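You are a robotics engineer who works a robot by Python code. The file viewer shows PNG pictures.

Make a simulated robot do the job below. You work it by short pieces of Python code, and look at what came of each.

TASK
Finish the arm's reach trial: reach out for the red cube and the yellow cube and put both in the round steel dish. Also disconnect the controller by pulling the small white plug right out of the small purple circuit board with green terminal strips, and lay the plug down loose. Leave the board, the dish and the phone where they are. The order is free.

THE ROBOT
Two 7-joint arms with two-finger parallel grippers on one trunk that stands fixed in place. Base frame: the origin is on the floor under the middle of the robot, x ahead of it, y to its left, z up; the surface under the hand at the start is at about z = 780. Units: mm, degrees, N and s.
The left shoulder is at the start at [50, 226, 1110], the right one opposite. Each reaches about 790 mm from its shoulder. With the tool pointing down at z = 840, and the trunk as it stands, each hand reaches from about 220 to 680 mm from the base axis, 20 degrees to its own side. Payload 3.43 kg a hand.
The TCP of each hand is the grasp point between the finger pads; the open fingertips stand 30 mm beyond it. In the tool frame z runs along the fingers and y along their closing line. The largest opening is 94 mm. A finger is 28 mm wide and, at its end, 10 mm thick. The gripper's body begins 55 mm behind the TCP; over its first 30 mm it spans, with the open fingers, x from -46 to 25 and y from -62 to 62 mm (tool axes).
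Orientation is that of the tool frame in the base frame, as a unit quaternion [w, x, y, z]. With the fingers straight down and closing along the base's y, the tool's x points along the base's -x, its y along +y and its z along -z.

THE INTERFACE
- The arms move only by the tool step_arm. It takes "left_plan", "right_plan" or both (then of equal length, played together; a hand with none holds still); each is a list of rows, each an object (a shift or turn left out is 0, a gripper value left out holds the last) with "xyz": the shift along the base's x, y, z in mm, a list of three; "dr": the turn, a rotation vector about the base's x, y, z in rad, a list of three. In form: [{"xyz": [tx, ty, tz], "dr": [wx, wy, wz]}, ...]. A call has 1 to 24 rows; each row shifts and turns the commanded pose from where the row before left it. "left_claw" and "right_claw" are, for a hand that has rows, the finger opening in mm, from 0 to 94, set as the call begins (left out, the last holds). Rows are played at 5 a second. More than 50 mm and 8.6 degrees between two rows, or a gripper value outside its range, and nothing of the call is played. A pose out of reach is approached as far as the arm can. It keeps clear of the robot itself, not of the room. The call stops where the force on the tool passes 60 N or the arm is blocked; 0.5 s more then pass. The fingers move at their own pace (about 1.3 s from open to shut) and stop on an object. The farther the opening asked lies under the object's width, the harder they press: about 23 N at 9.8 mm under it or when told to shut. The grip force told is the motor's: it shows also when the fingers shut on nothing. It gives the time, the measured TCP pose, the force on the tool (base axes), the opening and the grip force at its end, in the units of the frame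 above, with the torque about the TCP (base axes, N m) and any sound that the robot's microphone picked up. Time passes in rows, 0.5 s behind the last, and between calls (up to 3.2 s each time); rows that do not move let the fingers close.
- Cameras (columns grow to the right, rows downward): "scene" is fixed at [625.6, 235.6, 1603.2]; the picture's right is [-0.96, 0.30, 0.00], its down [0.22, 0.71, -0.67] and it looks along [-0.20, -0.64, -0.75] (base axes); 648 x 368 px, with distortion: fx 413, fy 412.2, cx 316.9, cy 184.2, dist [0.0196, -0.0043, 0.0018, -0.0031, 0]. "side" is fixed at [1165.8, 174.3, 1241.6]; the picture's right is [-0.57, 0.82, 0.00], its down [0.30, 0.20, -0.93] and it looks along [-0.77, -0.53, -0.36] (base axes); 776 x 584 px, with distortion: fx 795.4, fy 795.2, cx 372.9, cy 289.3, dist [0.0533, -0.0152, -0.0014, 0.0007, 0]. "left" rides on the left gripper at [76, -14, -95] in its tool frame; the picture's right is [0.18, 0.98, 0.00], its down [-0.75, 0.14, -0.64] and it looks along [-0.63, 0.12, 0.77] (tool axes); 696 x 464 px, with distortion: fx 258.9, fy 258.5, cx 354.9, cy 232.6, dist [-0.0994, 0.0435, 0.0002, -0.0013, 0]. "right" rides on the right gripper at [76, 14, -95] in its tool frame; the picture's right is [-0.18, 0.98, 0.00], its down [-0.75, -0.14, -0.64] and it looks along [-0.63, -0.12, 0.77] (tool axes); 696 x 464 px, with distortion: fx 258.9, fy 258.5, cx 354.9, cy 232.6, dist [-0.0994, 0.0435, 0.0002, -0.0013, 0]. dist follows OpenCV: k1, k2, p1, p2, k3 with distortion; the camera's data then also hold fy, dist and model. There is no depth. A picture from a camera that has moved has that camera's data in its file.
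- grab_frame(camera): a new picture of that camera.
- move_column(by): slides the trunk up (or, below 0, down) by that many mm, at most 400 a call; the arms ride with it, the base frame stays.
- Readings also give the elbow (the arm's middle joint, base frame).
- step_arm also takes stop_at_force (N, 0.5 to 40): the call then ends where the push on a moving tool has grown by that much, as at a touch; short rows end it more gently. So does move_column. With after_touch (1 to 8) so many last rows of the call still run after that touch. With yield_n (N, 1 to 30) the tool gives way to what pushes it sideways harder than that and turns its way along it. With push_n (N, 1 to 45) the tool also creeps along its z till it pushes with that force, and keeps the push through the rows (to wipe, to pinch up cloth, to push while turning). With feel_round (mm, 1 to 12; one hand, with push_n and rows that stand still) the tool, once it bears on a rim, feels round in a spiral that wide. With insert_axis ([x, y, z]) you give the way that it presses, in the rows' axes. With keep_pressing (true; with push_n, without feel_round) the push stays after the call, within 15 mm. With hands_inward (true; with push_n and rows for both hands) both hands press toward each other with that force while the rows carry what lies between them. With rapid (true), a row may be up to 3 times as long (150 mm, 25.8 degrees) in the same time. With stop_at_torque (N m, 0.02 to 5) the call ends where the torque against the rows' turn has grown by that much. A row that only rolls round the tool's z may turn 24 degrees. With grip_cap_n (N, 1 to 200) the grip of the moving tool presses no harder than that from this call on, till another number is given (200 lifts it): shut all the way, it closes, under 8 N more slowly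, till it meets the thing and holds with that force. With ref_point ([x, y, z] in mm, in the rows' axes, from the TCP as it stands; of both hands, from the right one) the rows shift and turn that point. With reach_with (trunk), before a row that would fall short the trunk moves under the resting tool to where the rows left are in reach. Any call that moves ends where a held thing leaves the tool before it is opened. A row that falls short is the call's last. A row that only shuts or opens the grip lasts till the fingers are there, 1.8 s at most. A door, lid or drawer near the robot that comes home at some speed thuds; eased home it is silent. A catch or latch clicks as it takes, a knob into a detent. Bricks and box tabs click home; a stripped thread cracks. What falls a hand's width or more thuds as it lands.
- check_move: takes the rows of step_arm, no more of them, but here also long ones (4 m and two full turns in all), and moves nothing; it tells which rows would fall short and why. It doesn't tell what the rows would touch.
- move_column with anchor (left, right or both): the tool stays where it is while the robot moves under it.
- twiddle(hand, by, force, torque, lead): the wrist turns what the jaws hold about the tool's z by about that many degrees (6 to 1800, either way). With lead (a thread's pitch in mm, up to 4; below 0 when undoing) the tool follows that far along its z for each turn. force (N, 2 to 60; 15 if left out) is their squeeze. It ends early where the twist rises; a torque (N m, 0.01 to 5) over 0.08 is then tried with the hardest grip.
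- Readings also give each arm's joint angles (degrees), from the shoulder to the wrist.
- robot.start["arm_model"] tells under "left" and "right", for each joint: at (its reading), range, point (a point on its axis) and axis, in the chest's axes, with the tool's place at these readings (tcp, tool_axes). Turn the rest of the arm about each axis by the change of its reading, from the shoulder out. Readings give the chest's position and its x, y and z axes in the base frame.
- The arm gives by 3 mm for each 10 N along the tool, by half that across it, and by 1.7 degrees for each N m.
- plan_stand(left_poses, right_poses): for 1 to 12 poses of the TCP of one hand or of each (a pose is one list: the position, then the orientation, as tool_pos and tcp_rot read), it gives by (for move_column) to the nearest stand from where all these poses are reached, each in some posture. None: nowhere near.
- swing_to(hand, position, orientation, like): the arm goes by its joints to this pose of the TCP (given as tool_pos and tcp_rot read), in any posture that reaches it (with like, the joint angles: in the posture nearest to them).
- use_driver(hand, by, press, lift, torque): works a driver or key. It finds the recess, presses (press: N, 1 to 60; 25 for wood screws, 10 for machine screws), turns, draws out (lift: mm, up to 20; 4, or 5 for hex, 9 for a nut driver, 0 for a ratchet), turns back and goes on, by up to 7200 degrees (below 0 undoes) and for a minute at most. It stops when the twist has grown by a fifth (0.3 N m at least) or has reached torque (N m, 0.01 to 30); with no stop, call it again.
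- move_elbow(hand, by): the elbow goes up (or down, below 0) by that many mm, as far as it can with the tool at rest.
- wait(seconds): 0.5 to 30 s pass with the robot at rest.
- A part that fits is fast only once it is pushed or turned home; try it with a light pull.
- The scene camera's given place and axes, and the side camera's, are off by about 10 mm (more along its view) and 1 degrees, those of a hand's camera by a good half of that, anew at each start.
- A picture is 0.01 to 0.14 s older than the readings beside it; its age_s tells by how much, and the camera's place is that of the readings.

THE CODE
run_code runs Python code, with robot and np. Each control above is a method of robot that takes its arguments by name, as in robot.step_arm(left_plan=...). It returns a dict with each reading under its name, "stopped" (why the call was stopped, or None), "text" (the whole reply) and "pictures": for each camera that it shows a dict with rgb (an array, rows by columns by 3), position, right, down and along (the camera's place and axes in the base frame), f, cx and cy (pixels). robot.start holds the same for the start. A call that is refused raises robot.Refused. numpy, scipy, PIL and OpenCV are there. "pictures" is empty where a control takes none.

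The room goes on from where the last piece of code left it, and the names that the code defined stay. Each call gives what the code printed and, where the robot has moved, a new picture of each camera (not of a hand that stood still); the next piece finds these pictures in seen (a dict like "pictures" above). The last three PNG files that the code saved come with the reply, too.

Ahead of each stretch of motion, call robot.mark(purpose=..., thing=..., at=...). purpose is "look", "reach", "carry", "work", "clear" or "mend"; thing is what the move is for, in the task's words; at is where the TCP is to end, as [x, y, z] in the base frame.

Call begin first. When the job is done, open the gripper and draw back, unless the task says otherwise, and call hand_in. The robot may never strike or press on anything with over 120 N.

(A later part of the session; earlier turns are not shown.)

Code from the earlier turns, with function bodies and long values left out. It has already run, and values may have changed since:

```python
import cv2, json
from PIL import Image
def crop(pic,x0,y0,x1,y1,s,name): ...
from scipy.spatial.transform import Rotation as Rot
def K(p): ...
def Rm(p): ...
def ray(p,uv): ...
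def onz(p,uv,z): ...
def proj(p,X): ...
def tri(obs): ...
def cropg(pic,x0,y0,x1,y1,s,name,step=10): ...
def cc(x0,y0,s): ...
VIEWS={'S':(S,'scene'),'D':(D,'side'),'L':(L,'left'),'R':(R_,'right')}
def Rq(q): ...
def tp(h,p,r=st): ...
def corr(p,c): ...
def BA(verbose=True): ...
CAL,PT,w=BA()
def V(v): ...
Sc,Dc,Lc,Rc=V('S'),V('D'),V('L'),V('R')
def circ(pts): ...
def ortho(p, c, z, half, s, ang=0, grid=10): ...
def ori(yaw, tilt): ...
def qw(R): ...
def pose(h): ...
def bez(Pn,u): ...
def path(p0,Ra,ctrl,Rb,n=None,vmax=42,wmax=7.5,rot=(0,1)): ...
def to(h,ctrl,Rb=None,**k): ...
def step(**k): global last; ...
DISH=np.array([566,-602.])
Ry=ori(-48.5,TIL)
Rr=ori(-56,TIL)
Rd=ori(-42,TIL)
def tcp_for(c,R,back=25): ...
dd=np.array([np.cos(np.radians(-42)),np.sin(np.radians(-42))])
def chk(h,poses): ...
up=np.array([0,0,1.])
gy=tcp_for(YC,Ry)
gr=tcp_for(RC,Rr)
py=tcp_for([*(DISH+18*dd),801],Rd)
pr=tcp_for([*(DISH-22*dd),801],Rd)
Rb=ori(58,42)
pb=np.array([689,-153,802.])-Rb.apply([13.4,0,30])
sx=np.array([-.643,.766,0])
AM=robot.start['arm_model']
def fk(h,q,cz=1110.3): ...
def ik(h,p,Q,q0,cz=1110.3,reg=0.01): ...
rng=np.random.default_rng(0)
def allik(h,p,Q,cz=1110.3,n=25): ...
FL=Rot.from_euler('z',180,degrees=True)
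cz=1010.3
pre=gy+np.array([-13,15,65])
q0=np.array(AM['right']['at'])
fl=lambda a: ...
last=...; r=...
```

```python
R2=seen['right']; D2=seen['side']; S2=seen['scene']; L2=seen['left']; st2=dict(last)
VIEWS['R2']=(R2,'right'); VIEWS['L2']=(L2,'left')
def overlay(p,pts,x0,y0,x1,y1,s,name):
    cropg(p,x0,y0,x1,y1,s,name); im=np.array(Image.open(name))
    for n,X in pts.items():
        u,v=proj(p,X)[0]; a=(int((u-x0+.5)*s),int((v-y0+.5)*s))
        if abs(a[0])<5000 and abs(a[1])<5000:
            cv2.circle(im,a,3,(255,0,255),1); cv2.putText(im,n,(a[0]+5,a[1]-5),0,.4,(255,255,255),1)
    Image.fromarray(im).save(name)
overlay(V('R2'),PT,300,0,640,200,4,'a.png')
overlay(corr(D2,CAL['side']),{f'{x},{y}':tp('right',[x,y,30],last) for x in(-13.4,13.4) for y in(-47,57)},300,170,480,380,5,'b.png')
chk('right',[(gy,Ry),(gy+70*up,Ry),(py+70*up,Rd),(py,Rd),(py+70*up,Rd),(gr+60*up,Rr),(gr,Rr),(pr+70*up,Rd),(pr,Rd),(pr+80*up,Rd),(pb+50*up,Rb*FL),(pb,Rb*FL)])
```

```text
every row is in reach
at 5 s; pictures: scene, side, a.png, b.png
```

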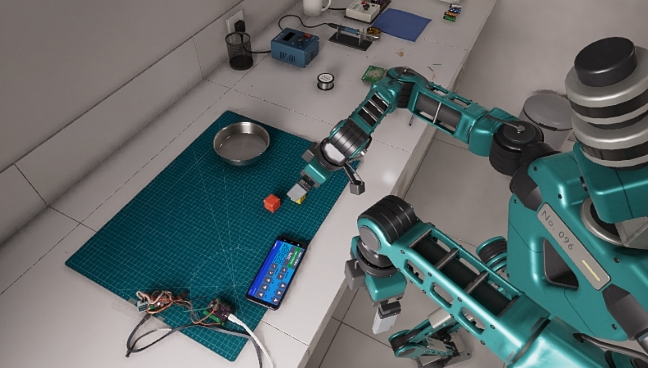

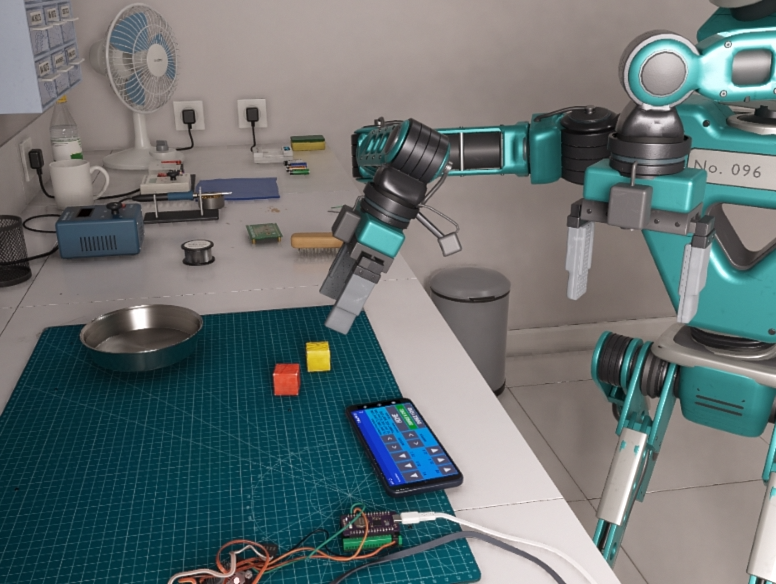

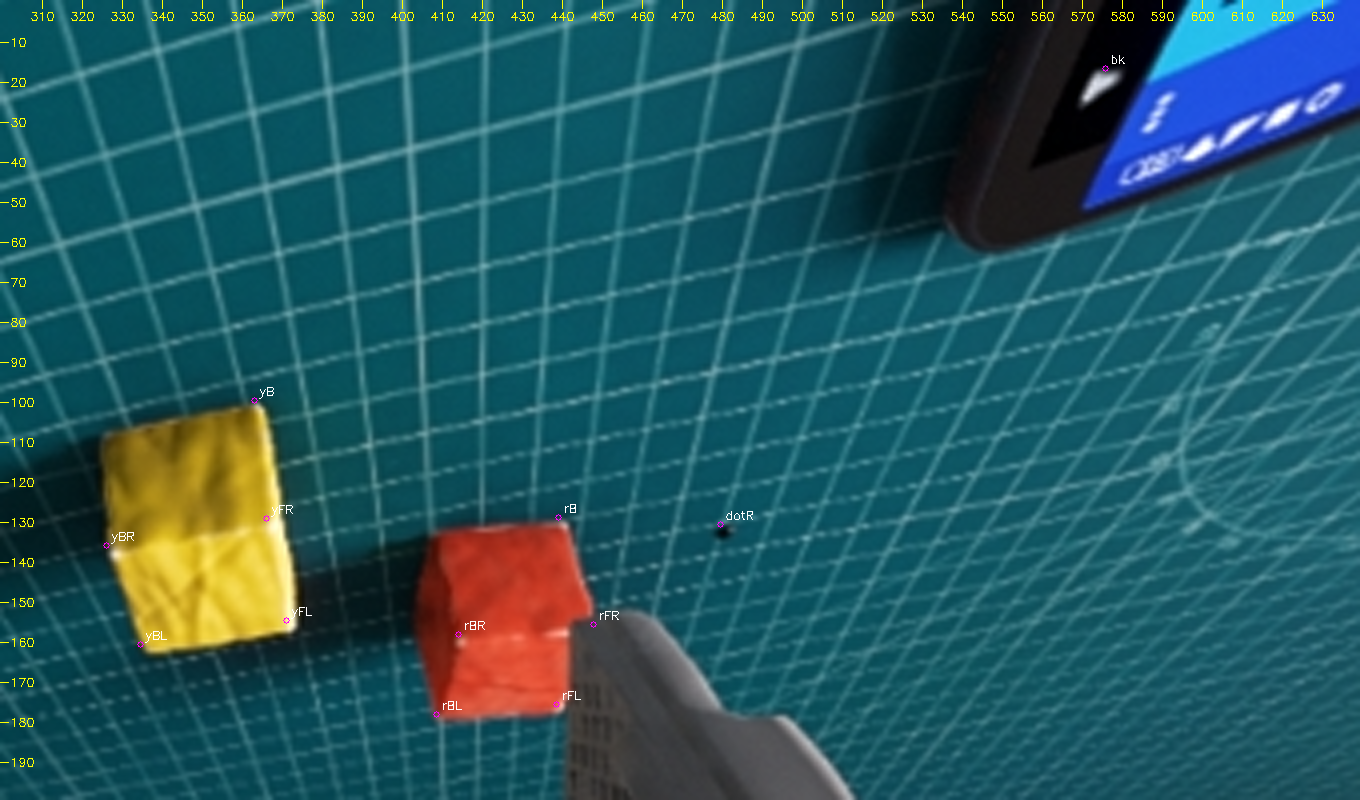

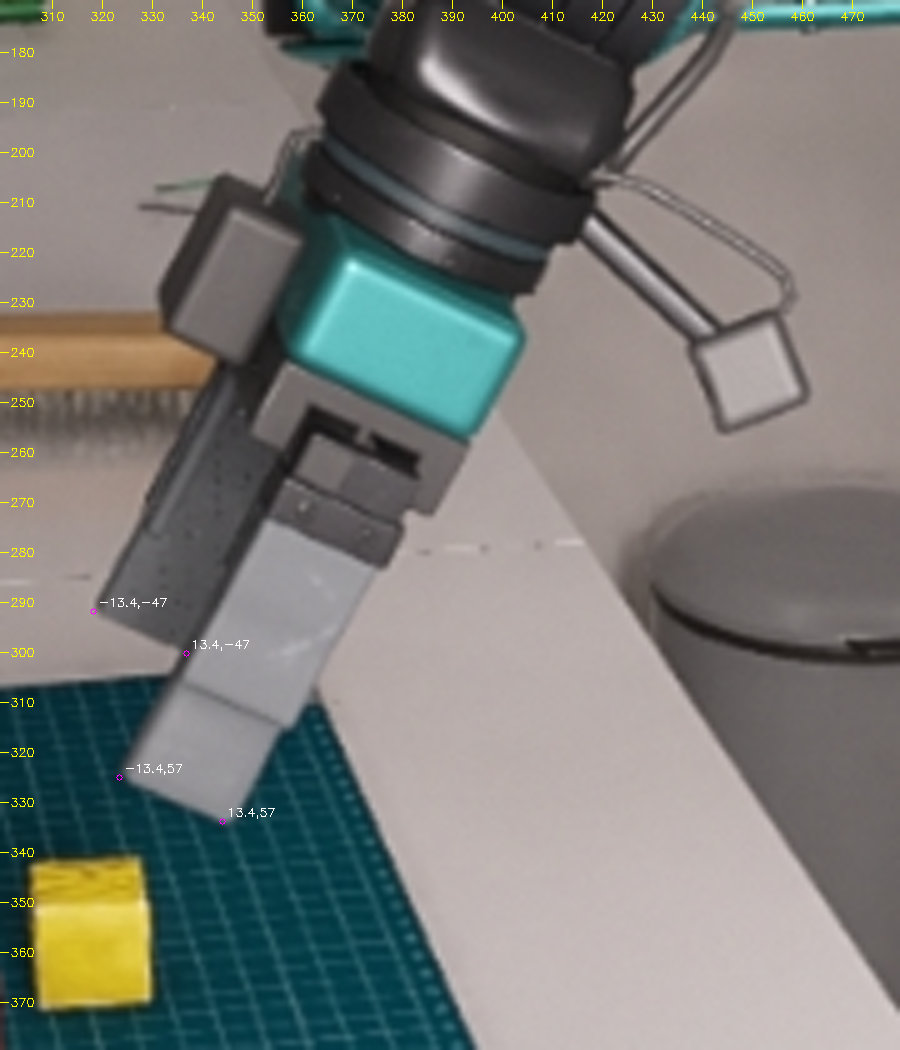

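```python
def brief(r,hs=('left','right')):
    print('t',r['t'],'stopped',r['stopped'],'chest',r.get('chest position'))
    for h in hs: print(' ',h,r[h+'_tool_pos'],r[h+'_tcp_rot'],'F',r[h+'_ft_force'],'T',r[h+'_wrist_torque'],'w',r[h+'_grip_width'],r[h+'_finger_force'],r[h+'_joint angles'])
    keys=('t:','left_tool','left_tcp','left_ft_force:','left_wrist','left_grip','left_finger','left_joint','left_elbow','right_tool','right_tcp','right_ft_force:','right_wrist','right_grip','right_finger','right_joint','right_elbow','trunk travel','chest')
    for l in r['text'].splitlines():
        if not l.startswith(keys): print('  !',l)
def step(**k):
    global last
    r=robot.step_arm(**k); last={**last,**r}; brief(r,[h for h in('left','right') if h+'_plan' in k]); return r
Z=lambda n:[{'xyz':[0,0,0]} for _ in range(n)]
gy2=gy+np.array([1,0,0.3])
robot.mark(purpose='reach',thing='yellow cube',at=fl(gy2))
r=step(right_plan=to('right',[gy2],Ry,n=6),right_claw=50); print(gy2)
if not r['stopped'] and np.linalg.norm(pose('right')[0]-gy2)<4:
    r=step(right_plan=Z(1),right_claw=19)
```

```text
t 6.2 stopped None chest [-0.3, -0.1, 1009.9]
  right [461.9, -387.6, 818.9] [0.218, 0.399, 0.885, -0.098] F [0.7, -0.8, -0.8] T [0.01, 0.0, 0.01] w 50.4 0.0 [69.5, 69.1, -70.1, 112.4, -124.2, 93.1, -91.3]
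  ! right joints allow a turn about the tool's z of: [280.0, -80.0]
[ 459.3 -389.5  820.7]
t 7.0 stopped None chest [-0.3, -0.1, 1009.9]
  right [461.9, -387.6, 818.8] [0.219, 0.399, 0.885, -0.099] F [-0.3, 0.2, 0.5] T [0.01, 0.04, 0.01] w 27.5 18.2 [69.5, 69.1, -70.1, 112.4, -124.2, 93.1, -91.3]
  ! left_mean force: [-0.36, 0.1, 0.21]
  ! right_mean force: [0.32, 0.22, 0.41]
  ! right joints allow a turn about the tool's z of: [280.0, -80.0]
at 7 s; pictures: scene, right, side
```

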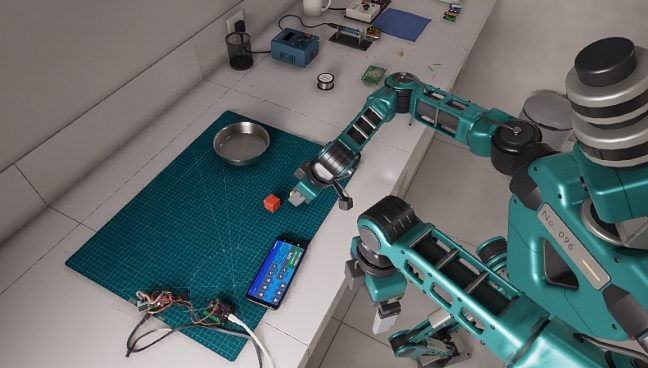

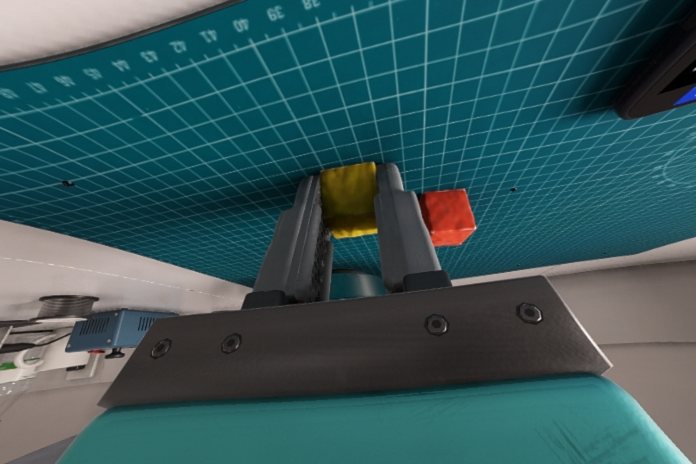

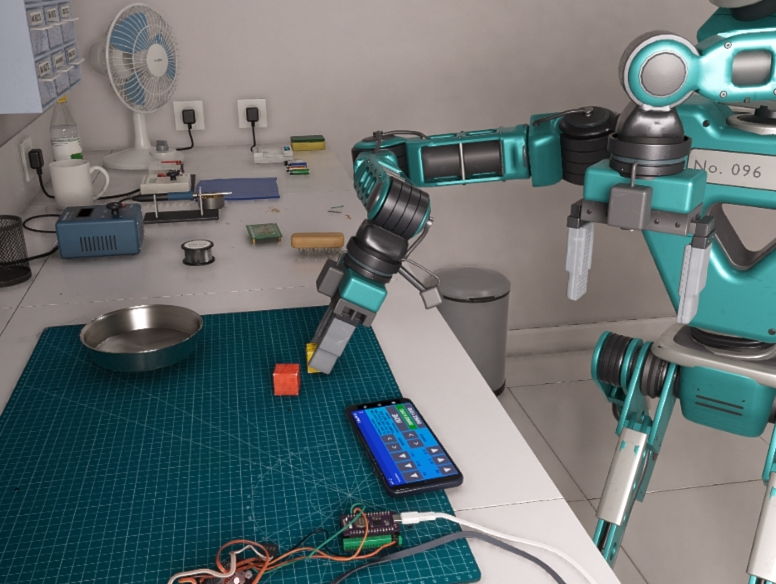

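```python
py=tcp_for([*(DISH+19*dd),799],Rd)
robot.mark(purpose='carry',thing='yellow cube',at=fl(py))
p,_=pose('right')
rows=to('right',[p+105*up,py+110*up,py+8*up],Rd,vmax=38); print(len(rows))
r=step(right_plan=rows); print(py+8*up)
if not r['stopped'] and r['right_grip_width']>24:
    r=step(right_plan=[{'xyz':[0,0,-2.5]}]*2+[{'xyz':[0,0,-1.5]}]*4,stop_at_force=3)
```

```text
12
t 9.8 stopped None chest [-0.7, 0.3, 1010.0]
  right [569.6, -608.5, 832.3] [0.228, 0.348, 0.905, -0.087] F [-0.9, 0.4, 3.9] T [-0.03, -0.02, 0.0] w 27.4 18.0 [75.8, 59.0, -64.8, 51.0, -119.2, 71.5, -146.3]
  ! right joints allow a turn about the tool's z of: [330.0, -20.0]
[ 571.4 -606.9  829.1]
t 10.9 stopped stopped in row 3 (right hand): the force on the tool changed by as much as was asked; the commanded pose now lies on the row's line, as far along as the tool got chest [-0.4, 0.1, 1009.9]
  right [570.6, -607.2, 832.9] [0.231, 0.349, 0.904, -0.088] F [1.0, 0.4, 2.3] T [0.0, 0.02, 0.02] w 27.4 18.2 [75.6, 59.3, -64.8, 51.8, -119.2, 71.3, -145.8]
  ! right joints allow a turn about the tool's z of: [330.0, -20.0]
  ! stopped in row 3 (right hand): the force on the tool changed by as much as was asked; the commanded pose now lies on the row's line, as far along as the tool got
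at 11 s; pictures: scene, right, side
```

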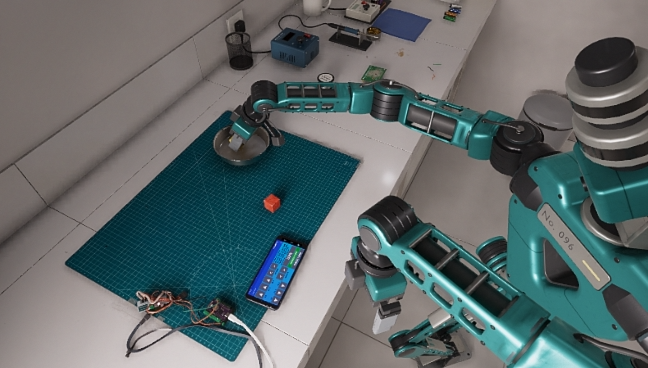

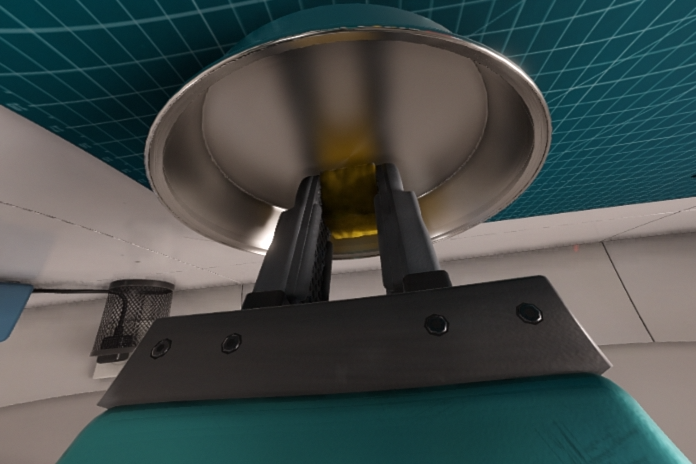

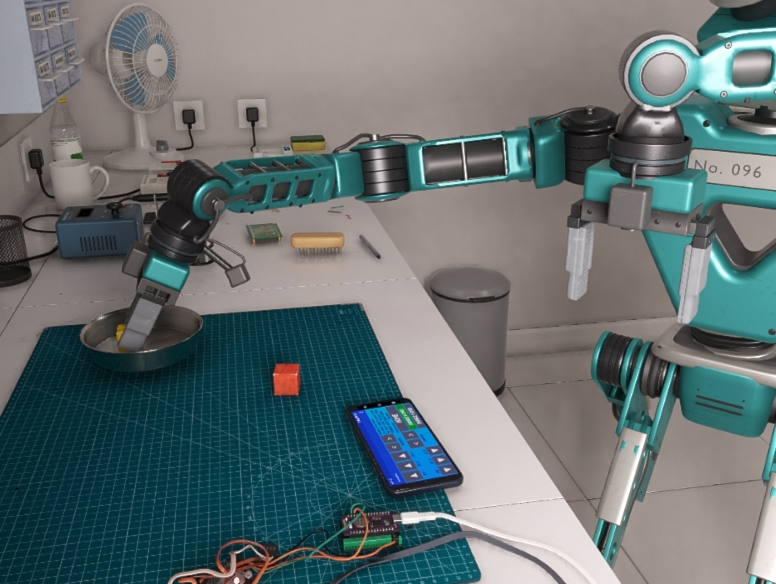

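```python
R3=seen['right']; R3c=corr(R3,CAL['right']); st3=dict(last)
cropg(R3,140,0,560,270,3,'a.png',20)
cropg(seen['side'],70,270,220,380,7,'b.png')
Image.fromarray(np.vstack([np.hstack([ortho(p,(566,-602),z,90,2.5,0,20) for p in(Sc,Dc,R3c)]) for z in (787,797)])).save('c.png')
```

```text
at 11 s; pictures: a.png, b.png, c.png
```

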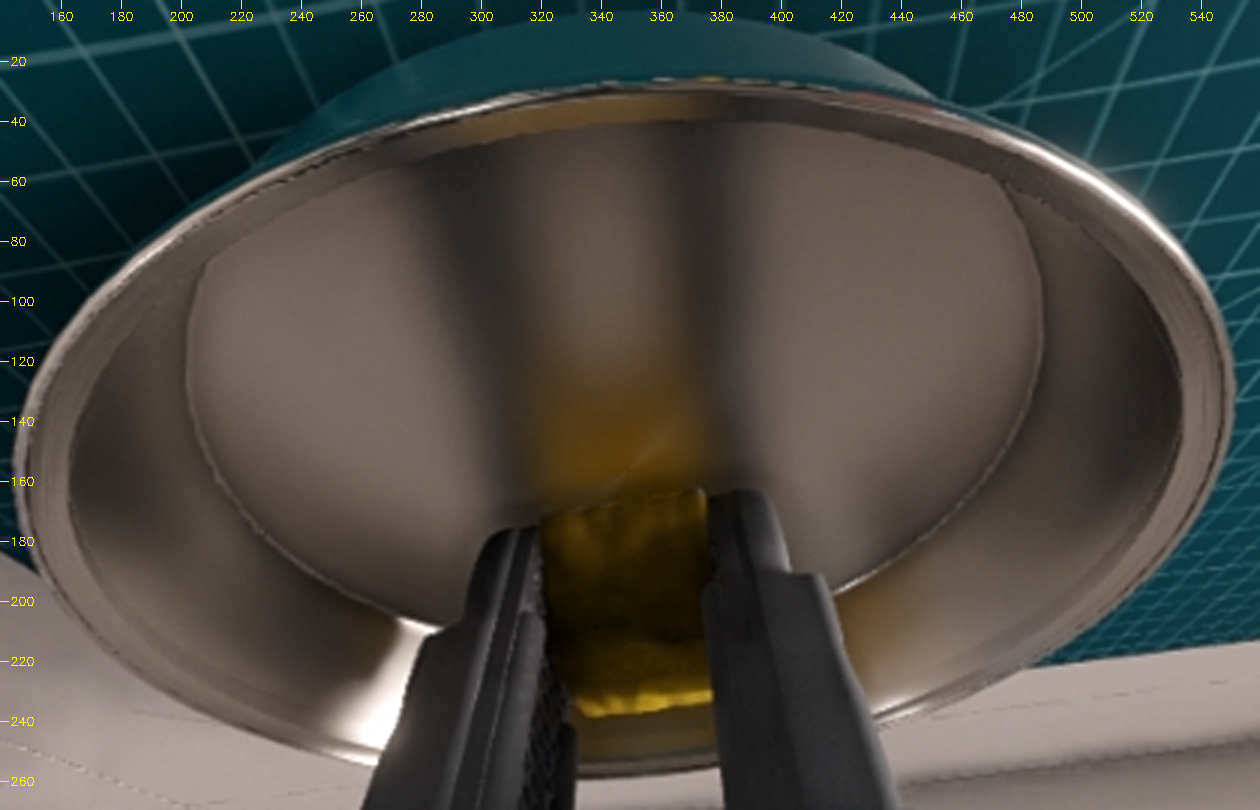

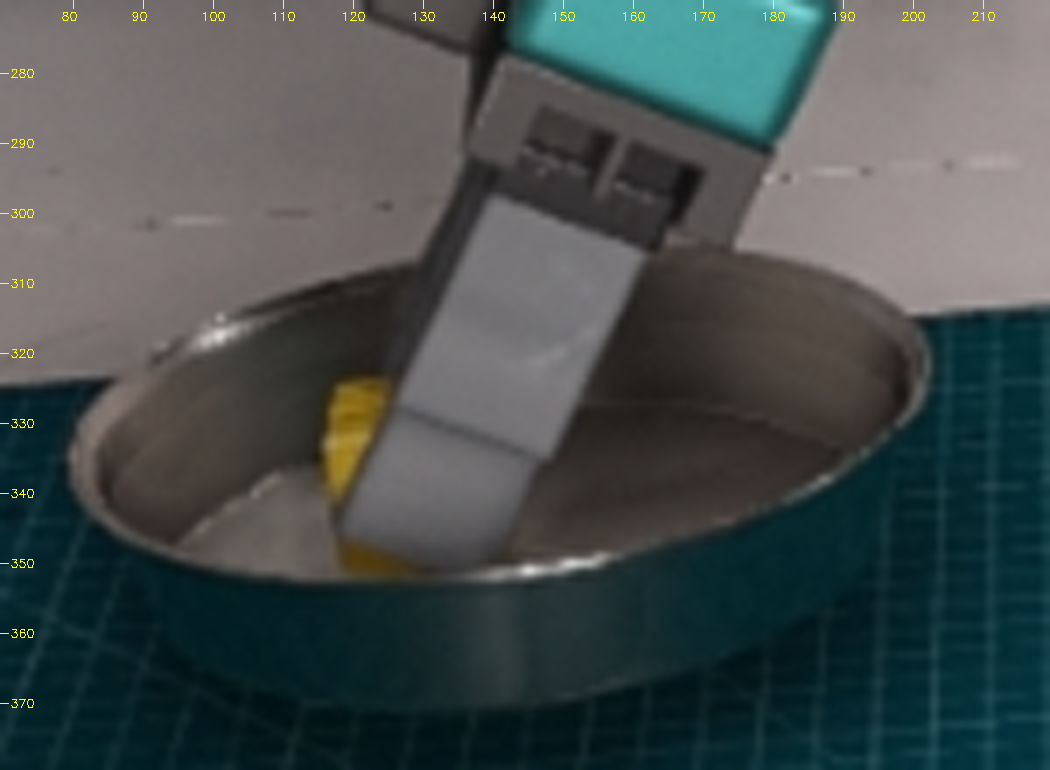

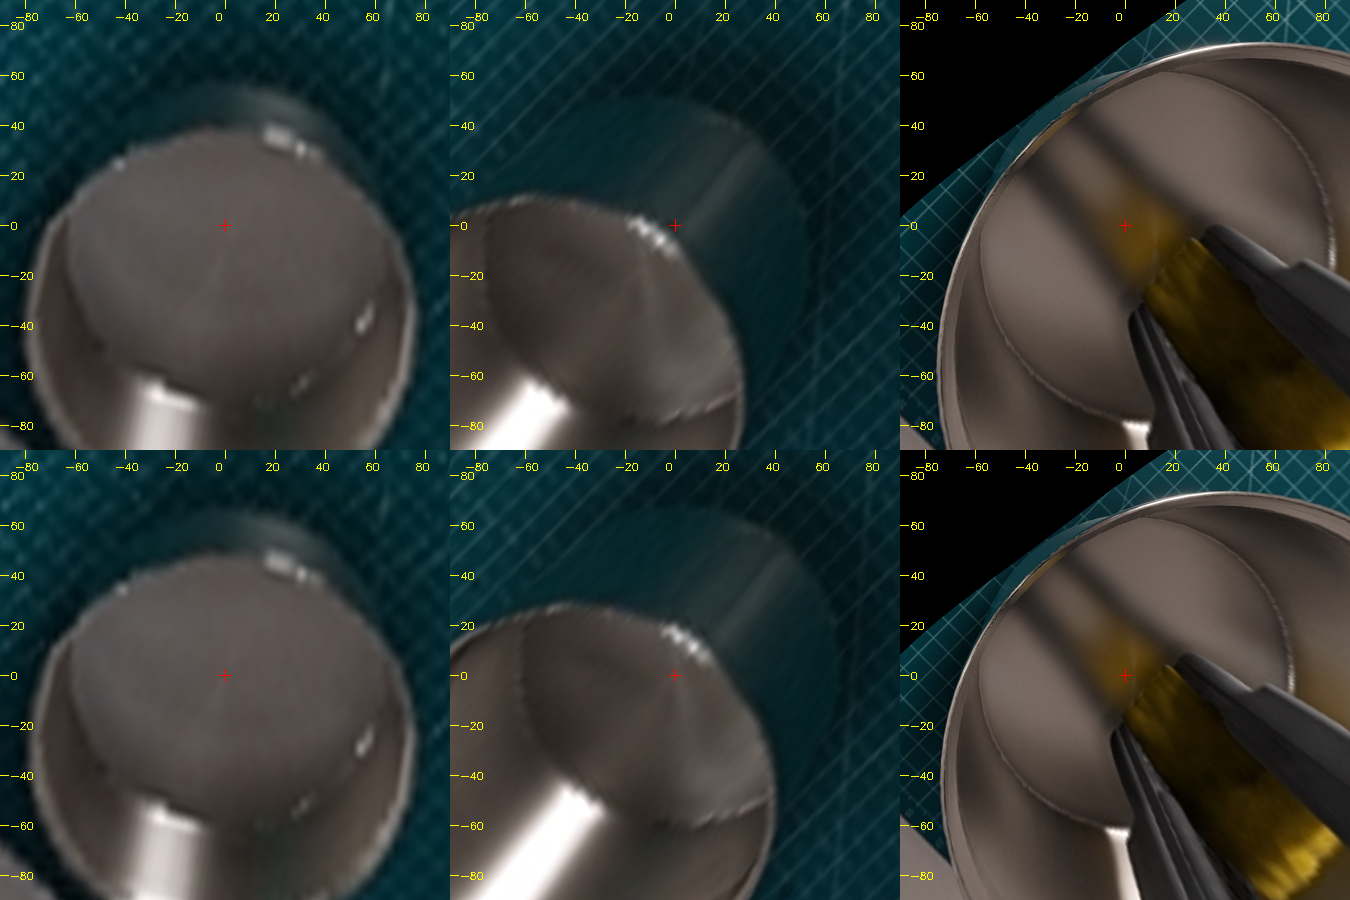

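```python
p,_=pose('right')
robot.mark(purpose='clear',thing='yellow cube',at=fl(p))
r=step(right_plan=Z(1),right_claw=52)
gr2=gr+np.array([0.3,0,0.5])
robot.mark(purpose='reach',thing='red cube',at=fl(gr2))
p,_=pose('right')
rows=to('right',[p+100*up,gr2+112*up,gr2],Rr,vmax=36); print(len(rows))
r=step(right_plan=rows); print(gr2)
if not r['stopped'] and np.linalg.norm(pose('right')[0]-gr2)<4 and np.linalg.norm(r['right_ft_force'])<3:
    r=step(right_plan=Z(1),right_claw=19)
```

```text
t 11.6 stopped None chest [-0.4, 0.2, 1009.9]
  right [570.9, -606.9, 833.1] [0.227, 0.349, 0.905, -0.085] F [0.7, 1.9, 2.3] T [-0.03, 0.03, 0.0] w 52.1 0.1 [75.9, 58.9, -64.6, 50.8, -118.8, 71.7, -146.5]
  ! left_mean force: [-0.16, -0.06, 0.2]
  ! right_mean force: [0.88, 0.95, 2.4]
  ! right joints allow a turn about the tool's z of: [330.0, -20.0]
13
t 14.6 stopped None chest [-0.3, -0.1, 1009.9]
  right [527.0, -383.6, 818.8] [0.212, 0.452, 0.859, -0.115] F [0.2, -0.9, 0.3] T [0.02, 0.0, 0.01] w 52.2 0.2 [71.8, 55.6, -69.3, 94.3, -127.8, 96.6, -91.4]
  ! right joints allow a turn about the tool's z of: [290.0, -80.0]
[ 527.5 -381.6  820.9]
t 15.3 stopped None chest [-0.3, -0.1, 1009.9]
  right [527.0, -383.5, 818.8] [0.21, 0.455, 0.857, -0.115] F [-0.3, -1.2, -1.0] T [-0.03, 0.01, 0.02] w 27.3 18.5 [71.8, 55.5, -69.3, 94.1, -127.9, 96.9, -90.9]
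  ! left_mean force: [0.14, 0.26, 0.09]
  ! right_mean force: [0.2, 0.07, 0.24]
  ! right joints allow a turn about the tool's z of: [290.0, -80.0]
at 15 s; pictures: scene, right, side
```

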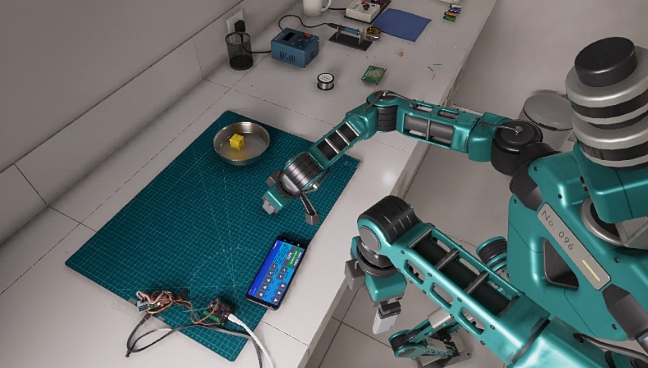

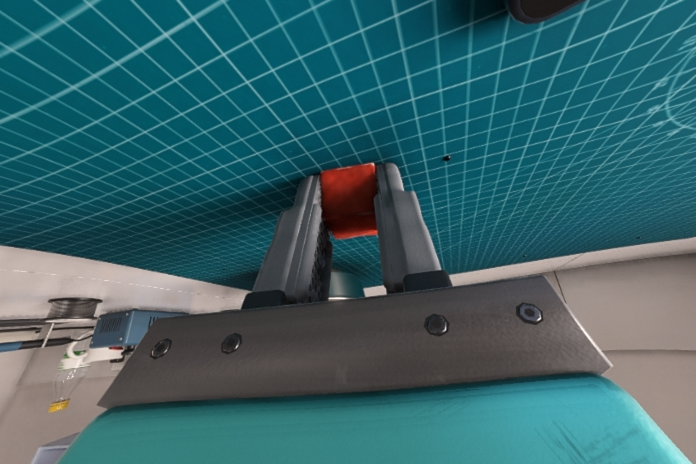

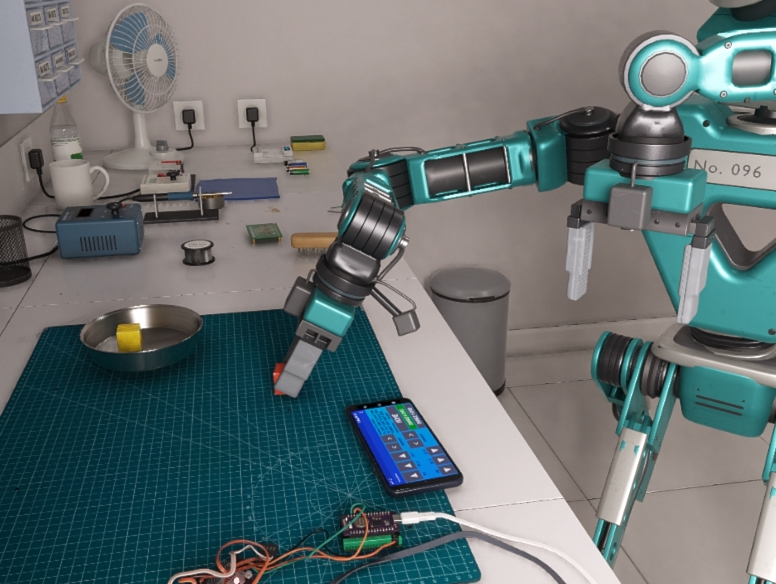

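```python
pr=np.array([*(np.array([570.6,-607.2])-43*dd),833.])
robot.mark(purpose='carry',thing='red cube',at=fl(pr))
p,_=pose('right')
rows=to('right',[p+100*up,pr+100*up,pr+5*up],Rd,vmax=36); print(len(rows))
r=step(right_plan=rows); print(pr+5*up)
if not r['stopped'] and r['right_grip_width']>24 and r['right_ft_force'][2]<2:
    dz=r['right_tool_pos'][2]-832
    r=step(right_plan=[{'xyz':[0,0,-dz/4]}]*4,stop_at_force=2.5)
```

```text
11
t 17.9 stopped None chest [-0.3, -0.1, 1009.9]
  right [538.8, -577.7, 840.2] [0.228, 0.349, 0.905, -0.084] F [0.6, -0.7, -0.6] T [-0.02, 0.01, 0.03] w 27.2 18.1 [72.8, 67.8, -65.1, 69.7, -118.0, 75.0, -136.2]
  ! right joints allow a turn about the tool's z of: [330.0, -30.0]
[ 538.6 -578.4  838. ]
t 19.5 stopped stopped in row 4 (right hand): the force on the tool changed by as much as was asked; the commanded pose now lies on the row's line, as far along as the tool got chest [-0.3, -0.1, 1009.9]
  right [539.2, -576.5, 832.6] [0.228, 0.349, 0.905, -0.084] F [-0.5, 0.8, -0.2] T [0.0, 0.03, -0.02] w 27.2 18.8 [72.1, 67.7, -65.3, 69.8, -118.1, 74.3, -135.7]
  ! right joints allow a turn about the tool's z of: [330.0, -30.0]
  ! stopped in row 4 (right hand): the force on the tool changed by as much as was asked; the commanded pose now lies on the row's line, as far along as the tool got
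at 20 s; pictures: scene, right, side
```

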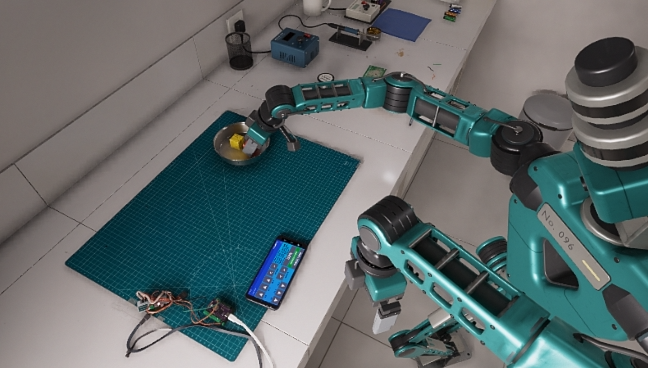

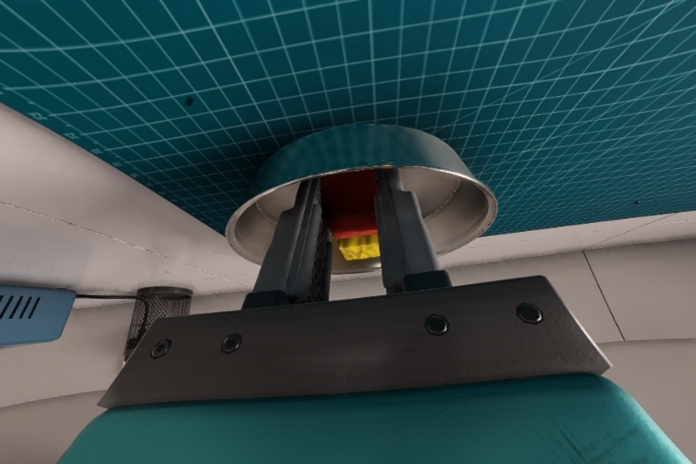

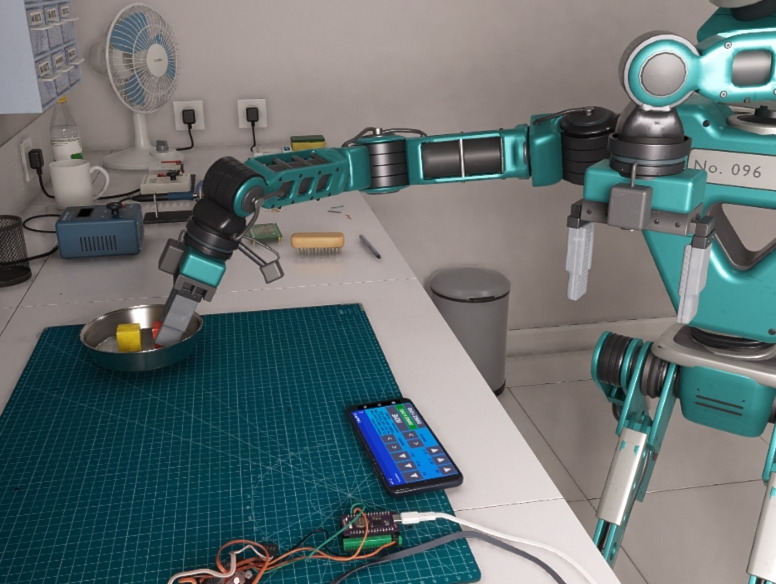

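```python
from scipy.spatial import cKDTree
def box(x0,x1,y0,y1,z0,z1,d=3):
    g=np.meshgrid(*[np.linspace(a,b,max(2,int((b-a)/d)+1)) for a,b in((x0,x1),(y0,y1),(z0,z1))]); return np.array(g).reshape(3,-1).T
def handpts(h,w):
    cy=14 if h=='right' else -14
    c=box(-40,40,-40,40,-190,-105,5); c=c[np.hypot(c[:,0],c[:,1])<=40]
    b=box(-55,55,-55,55,-245,-135,6); b=b[np.linalg.norm(b-[0,0,-190],axis=1)<=55]
    return {'fing':np.vstack([box(-14,14,-w/2-10,w/2+10,0,30,1.5),box(-15,15,-w/2-15,w/2+15,-55,0,2)]),
     'body':np.vstack([box(-26,26,-60,60,-105,-55),box(-46,-25,-17,17,-100,-62),c,b]),
     'cam':np.vstack([box(64,100,cy-15,cy+15,-120,-85),box(35,70,cy-8,cy+8,-130,-105)])}
def clear(pl,Ql,wl,pr_,Qr,wr):
    A=handpts('left',wl);B=handpts('right',wr);o={}
    for a in A:
        T=cKDTree(pl+Ql.apply(A[a]))
        for b in B: o[a+'-'+b]=round(float(T.query(pr_+Qr.apply(B[b]))[0].min()))
    return o
O=np.array([677.9,-139.7,0]); sx=np.array([-.643,.766,0]); tx=np.array([.766,.643,0])
Rp=ori(-50,48)*FL; pp=O+807*up+0*sx-Rp.apply([13.4,0,30])
for yaw,tl in((40,35),(50,38),(58,42)):
    Rb=ori(yaw,tl)*FL; pb=O-16*sx+801*up-Rb.apply([-13.4,0,30])
    q,e=ik('right',pb,Rb,np.array([73,22,-52,44,-94,69,-47.]),1010); w_=fk('right',q,1010)[2]
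    print(yaw,tl,pb,q.round(),np.linalg.norm(w_[5]-w_[1]).round(),clear(pp,Rp,28,pb,Rb,0))
for tl in (40,44,48):
    Q=ori(-50,tl)*FL; p=O+(787+26.8*np.sin(np.radians(tl)))*up-Q.apply([13.4,0,30])
    q,e=ik('left',p,Q,np.array([88,-6,-100,40,-70,35,-10.]),1010); w_=fk('left',q,1010)[2]; print(tl,p,q.round(),np.linalg.norm(w_[5]-w_[1]).round())
    chk('left',[(p+45*up+25*sx,Q),(p,Q),(p+30*sx,Q)])
Dn=corr(seen['side'],CAL['side']); Sn=corr(seen['scene'],CAL['scene'])
Image.fromarray(np.hstack([ortho(p,O-10*sx,800,50,5.5,130) for p in(Sn,Dn,Lc)])).save('a.png')
```

```text
40 35 [ 683.4 -156.   833.3] [  75.   24.  -61.   54. -105.   66.  -16.] 551.0 {'fing-fing': 6, 'fing-body': 24, 'fing-cam': 107, 'body-fing': 56, 'body-body': 11, 'body-cam': 96, 'cam-fing': 67, 'cam-body': 30, 'cam-cam': 43}
50 38 [ 683.1 -158.   832.9] [ 75.  24. -59.  50. -98.  66. -32.] 559.0 {'fing-fing': 4, 'fing-body': 33, 'fing-cam': 108, 'body-fing': 59, 'body-body': 19, 'body-cam': 97, 'cam-fing': 74, 'cam-body': 44, 'cam-cam': 41}
58 42 [ 682.8 -160.5  832.3] [ 73.  22. -52.  45. -94.  69. -47.] 568.0 {'fing-fing': 4, 'fing-body': 42, 'fing-cam': 110, 'body-fing': 62, 'body-body': 27, 'body-cam': 100, 'cam-fing': 83, 'cam-body': 57, 'cam-cam': 43}
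40 [ 658.9 -117.1  818.6] [  89.  -11. -102.   30.  -71.   43.  -14.] 588.0
every row is in reach
44 [ 658.3 -116.4  817.9] [  88.   -6. -102.   38.  -75.   38.  -10.] 579.0
every row is in reach
48 [ 657.8 -115.8  817. ] [  88.   -4. -103.   43.  -76.   32.   -7.] 571.0
every row is in reach
at 20 s; pictures: scene, side, a.png
```

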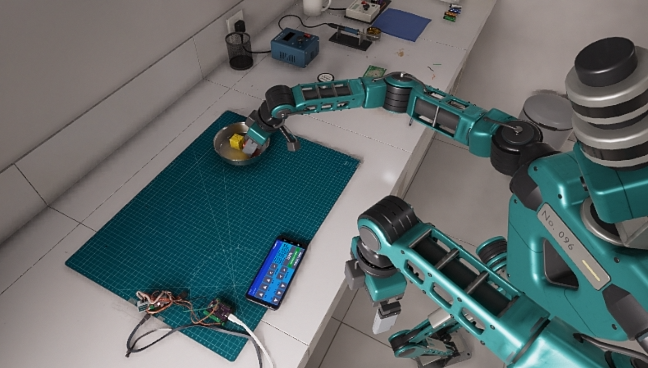

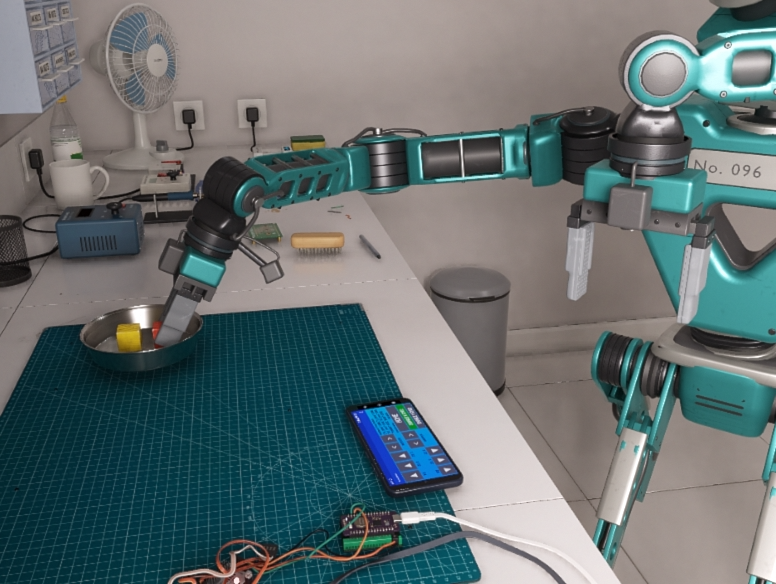

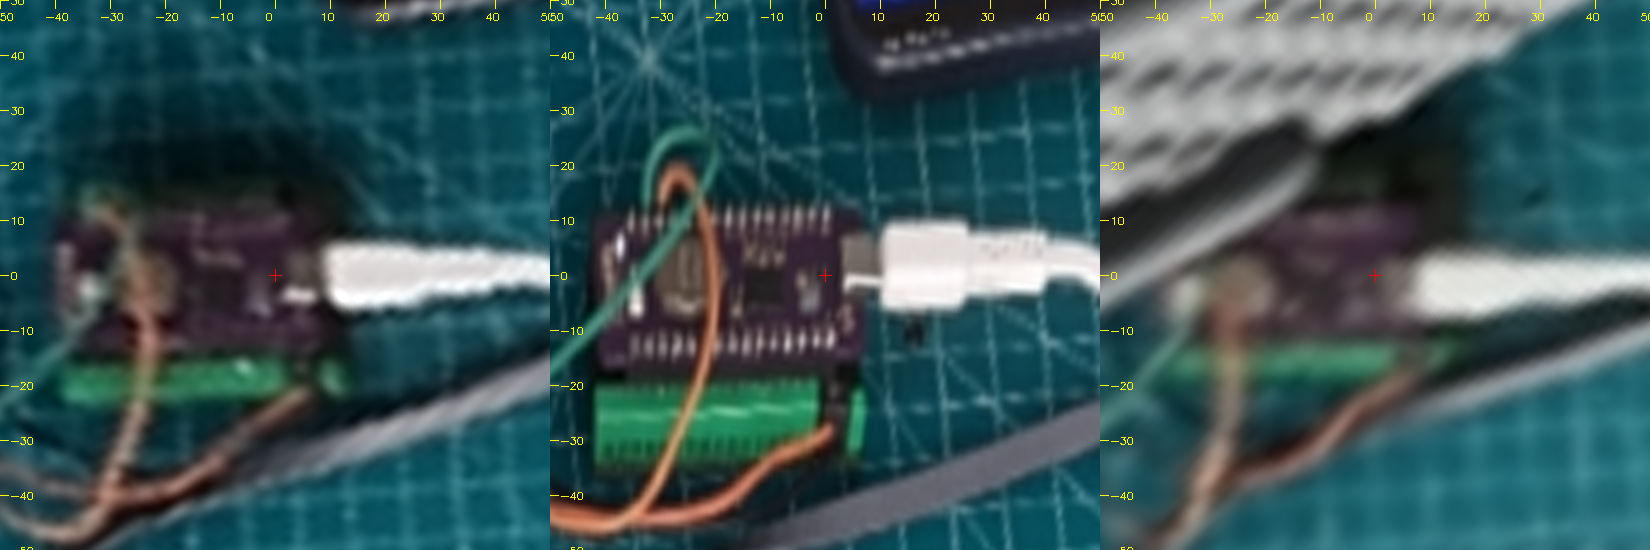

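```python
def ease(N,k=2.5):
    i=np.arange(N)+.5; v=np.minimum(1,np.minimum(i,N-i)/k+.08); return np.r_[0,np.cumsum(v)/v.sum()]
def path2(p0,Ra,ctrl,Rb,N,rot=(0,1),k=2.5):
    us=np.linspace(0,1,400); C=np.array([bez([p0]+list(ctrl),u) for u in us])
    sl=np.r_[0,np.cumsum(np.linalg.norm(np.diff(C,axis=0),axis=1))]; rv=(Rb*Ra.inv()).as_rotvec(); e=ease(N,k)
    Pp=np.array([np.interp(e*sl[-1],sl,C[:,j]) for j in range(3)]).T; g=np.clip((e-rot[0])/(rot[1]-rot[0]),0,1)
    return [{'xyz':fl(d),'dr':fl(rv*a)} for d,a in zip(np.diff(Pp,axis=0),np.diff(g))]
def roll(h,rows):
    p,R=pose(h); o=[]
    for w in rows:
        p=p+w['xyz']; R=Rot.from_rotvec(w.get('dr',[0,0,0]))*R; o.append((p,R))
    return o
Rb=ori(47,36)*FL; pb=O-19*sx+801*up-Rb.apply([-13.4,0,30])
Rp=ori(-50,46)*FL; pp=O+807*up-Rp.apply([13.4,0,30])
bd=np.array([np.cos(np.radians(47)),np.sin(np.radians(47)),0])
preB=pb+35*up-15*bd; preP=pp+42*up+22*sx
p,R=pose('right'); rr=path2(p,R,[p+115*up,preB+40*up-120*bd,preB],Rb,20,rot=(.08,1))
p,R=pose('left'); lr=path2(p,R,[preP+70*up+50*sx,preP],Rp,20)
print(max(np.linalg.norm(w['xyz']) for w in rr+lr),np.degrees(max(np.linalg.norm(w['dr']) for w in rr+lr)))
A=np.vstack(list(handpts('left',94).values()))[::7];B=np.vstack(list(handpts('right',50).values()))[::7]
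for (a,Qa),(b,Qb) in zip(roll('left',lr),roll('right',rr)):
    a_=a+Qa.apply(A); b_=b+Qb.apply(B); print(a,b,a_[:,2].min().round(),b_[:,2].min().round(),cKDTree(a_).query(b_)[0].min().round())
print(robot.check_move(left_plan=lr+[{'xyz':fl(pp-preP)}],right_plan=rr+[{'xyz':fl(pb-preB)}])['text'])
```

```text
26.26631870511326 7.48375516571346
[444.8 -33.3 970.9] [ 539.3 -576.   839.9] 949.0 815.0 371.0
[453.8 -34.8 968.6] [ 540.2 -570.9  856.9] 945.0 832.0 362.0
[467.  -37.2 965.1] [ 543.3 -554.2  876.7] 938.0 850.0 339.0
[480.1 -39.6 961.4] [ 547.6 -531.8  889.7] 932.0 862.0 312.0
[493.2 -42.2 957.4] [ 552.7 -507.5  898. ] 925.0 869.0 287.0
[506.1 -44.9 953.3] [ 558.1 -482.3  903.3] 919.0 874.0 264.0
[518.9 -47.7 948.8] [ 564.  -456.9  906.5] 913.0 877.0 243.0
[531.6 -50.7 944.1] [ 570.1 -431.4  908.1] 907.0 878.0 224.0
[544.1 -53.8 939. ] [ 576.6 -406.   908.5] 901.0 879.0 205.0
[556.4 -57.1 933.6] [ 583.5 -380.7  907.9] 895.0 879.0 182.0
[568.4 -60.7 927.7] [ 590.7 -355.4  906.4] 889.0 876.0 161.0
[580.2 -64.4 921.4] [ 598.4 -330.4  904.1] 883.0 873.0 142.0
[591.5 -68.5 914.6] [ 606.6 -305.7  901.1] 877.0 870.0 125.0
[602.4 -72.8 907.2] [ 615.4 -281.2  897.4] 871.0 867.0 109.0
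[612.7 -77.4 899.2] [ 625.  -257.1  893.1] 865.0 863.0 93.0
[622.2 -82.4 890.4] [ 635.4 -233.6  888. ] 858.0 858.0 80.0
[630.8 -87.7 881. ] [ 647.1 -210.7  882.2] 851.0 854.0 52.0
[638.2 -93.4 870.7] [ 660.3 -189.1  875.6] 843.0 849.0 27.0
[642.4 -97.5 863.3] [ 670.6 -175.4  870.4] 838.0 845.0 16.0
[643.9 -99.2 860.2] [ 675.3 -170.2  868.1] 836.0 843.0 13.0
every row is in reach
at 20 s; pictures: scene, side
```

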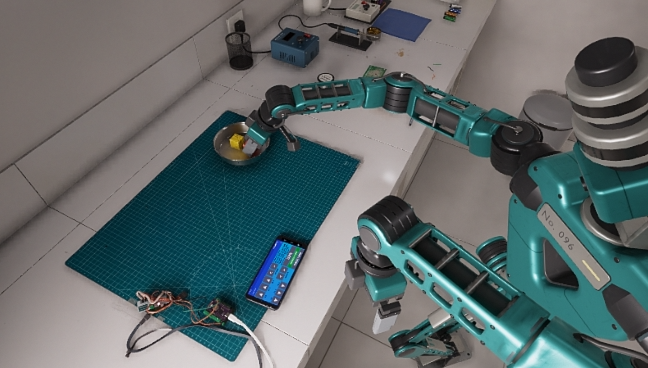

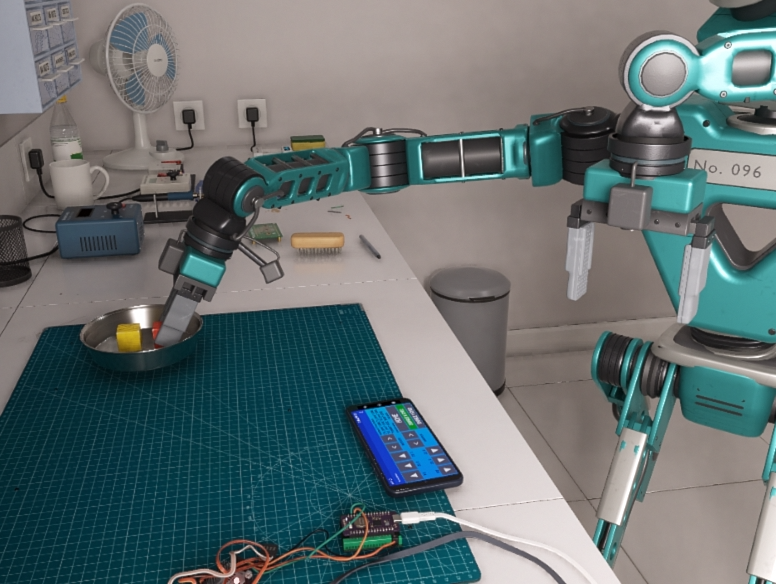

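```python
p,_=pose('right')
robot.mark(purpose='clear',thing='red cube',at=fl(p))
r=step(right_plan=Z(1),right_claw=48)
preP=pp+42*up+36*sx
p,R=pose('right'); rr=path2(p,R,[p+80*up,p+110*up+np.array([5,30,0]),preB+40*up-150*bd,preB],Rb,20,rot=(.08,1))
p,R=pose('left'); lr=path2(p,R,[preP+70*up+50*sx,preP],Rp,20)
A=rng.permutation(np.vstack(list(handpts('left',44).values())))[::4];B=rng.permutation(np.vstack(list(handpts('right',48).values())))[::4]
cl=[cKDTree(a+Qa.apply(A)).query(b+Qb.apply(B))[0].min() for (a,Qa),(b,Qb) in list(zip(roll('left',lr),roll('right',rr)))[-4:]]
print(cl,[b for b,_ in roll('right',rr)[:4]])
c=robot.check_move(left_plan=lr,right_plan=rr)['text']; print(c)
if min(cl)>12 and c.startswith('every row'):
    robot.mark(purpose='reach',thing='purple circuit board and its white plug',at=fl(preB))
    r=step(left_plan=lr,right_plan=rr,left_claw=44); print(preP,preB)
```

```text
t 20.1 stopped None chest [-0.3, -0.1, 1009.9]
  right [539.2, -576.5, 832.5] [0.228, 0.348, 0.905, -0.084] F [-0.2, -0.3, -0.7] T [0.01, 0.01, 0.02] w 48.3 0.0 [72.1, 67.7, -65.3, 69.8, -118.1, 74.3, -135.7]
  ! left_mean force: [-0.19, 0.0, 0.05]
  ! right_mean force: [-0.06, 0.21, 0.15]
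  ! right joints allow a turn about the tool's z of: [330.0, -30.0]
[np.float64(58.90707991850851), np.float64(34.39342966058469), np.float64(23.40381826445869), np.float64(20.557251752200003)] [array([ 539.2, -576.4,  840.1]), array([ 539.5, -574.5,  858.5]), array([ 541. , -564.3,  883.3]), array([ 544.1, -543.5,  900.2])]
every row is in reach
t 24.5 stopped None chest [-0.3, -0.2, 1009.9]
  left [635.3, -87.6, 859.4] [0.165, 0.833, -0.391, 0.354] F [-0.8, 0.0, 0.8] T [0.01, 0.01, -0.01] w 43.9 0.0 [107.4, -0.6, -129.2, 59.5, -45.6, 22.4, -9.1]
  right [675.9, -169.3, 867.9] [-0.124, 0.871, 0.381, 0.284] F [0.2, -0.4, 0.4] T [-0.01, 0.02, 0.01] w 48.3 0.1 [74.4, 24.0, -50.2, 54.4, -106.2, 74.3, -26.6]
  ! left joints allow a turn about the tool's z of: [170.0, -210.0]
  ! right joints allow a turn about the tool's z of: [200.0, -140.0]
[634.9 -88.5 860.2] [ 675.3 -170.2  868.1]
at 24 s; pictures: scene, right, left, side
```

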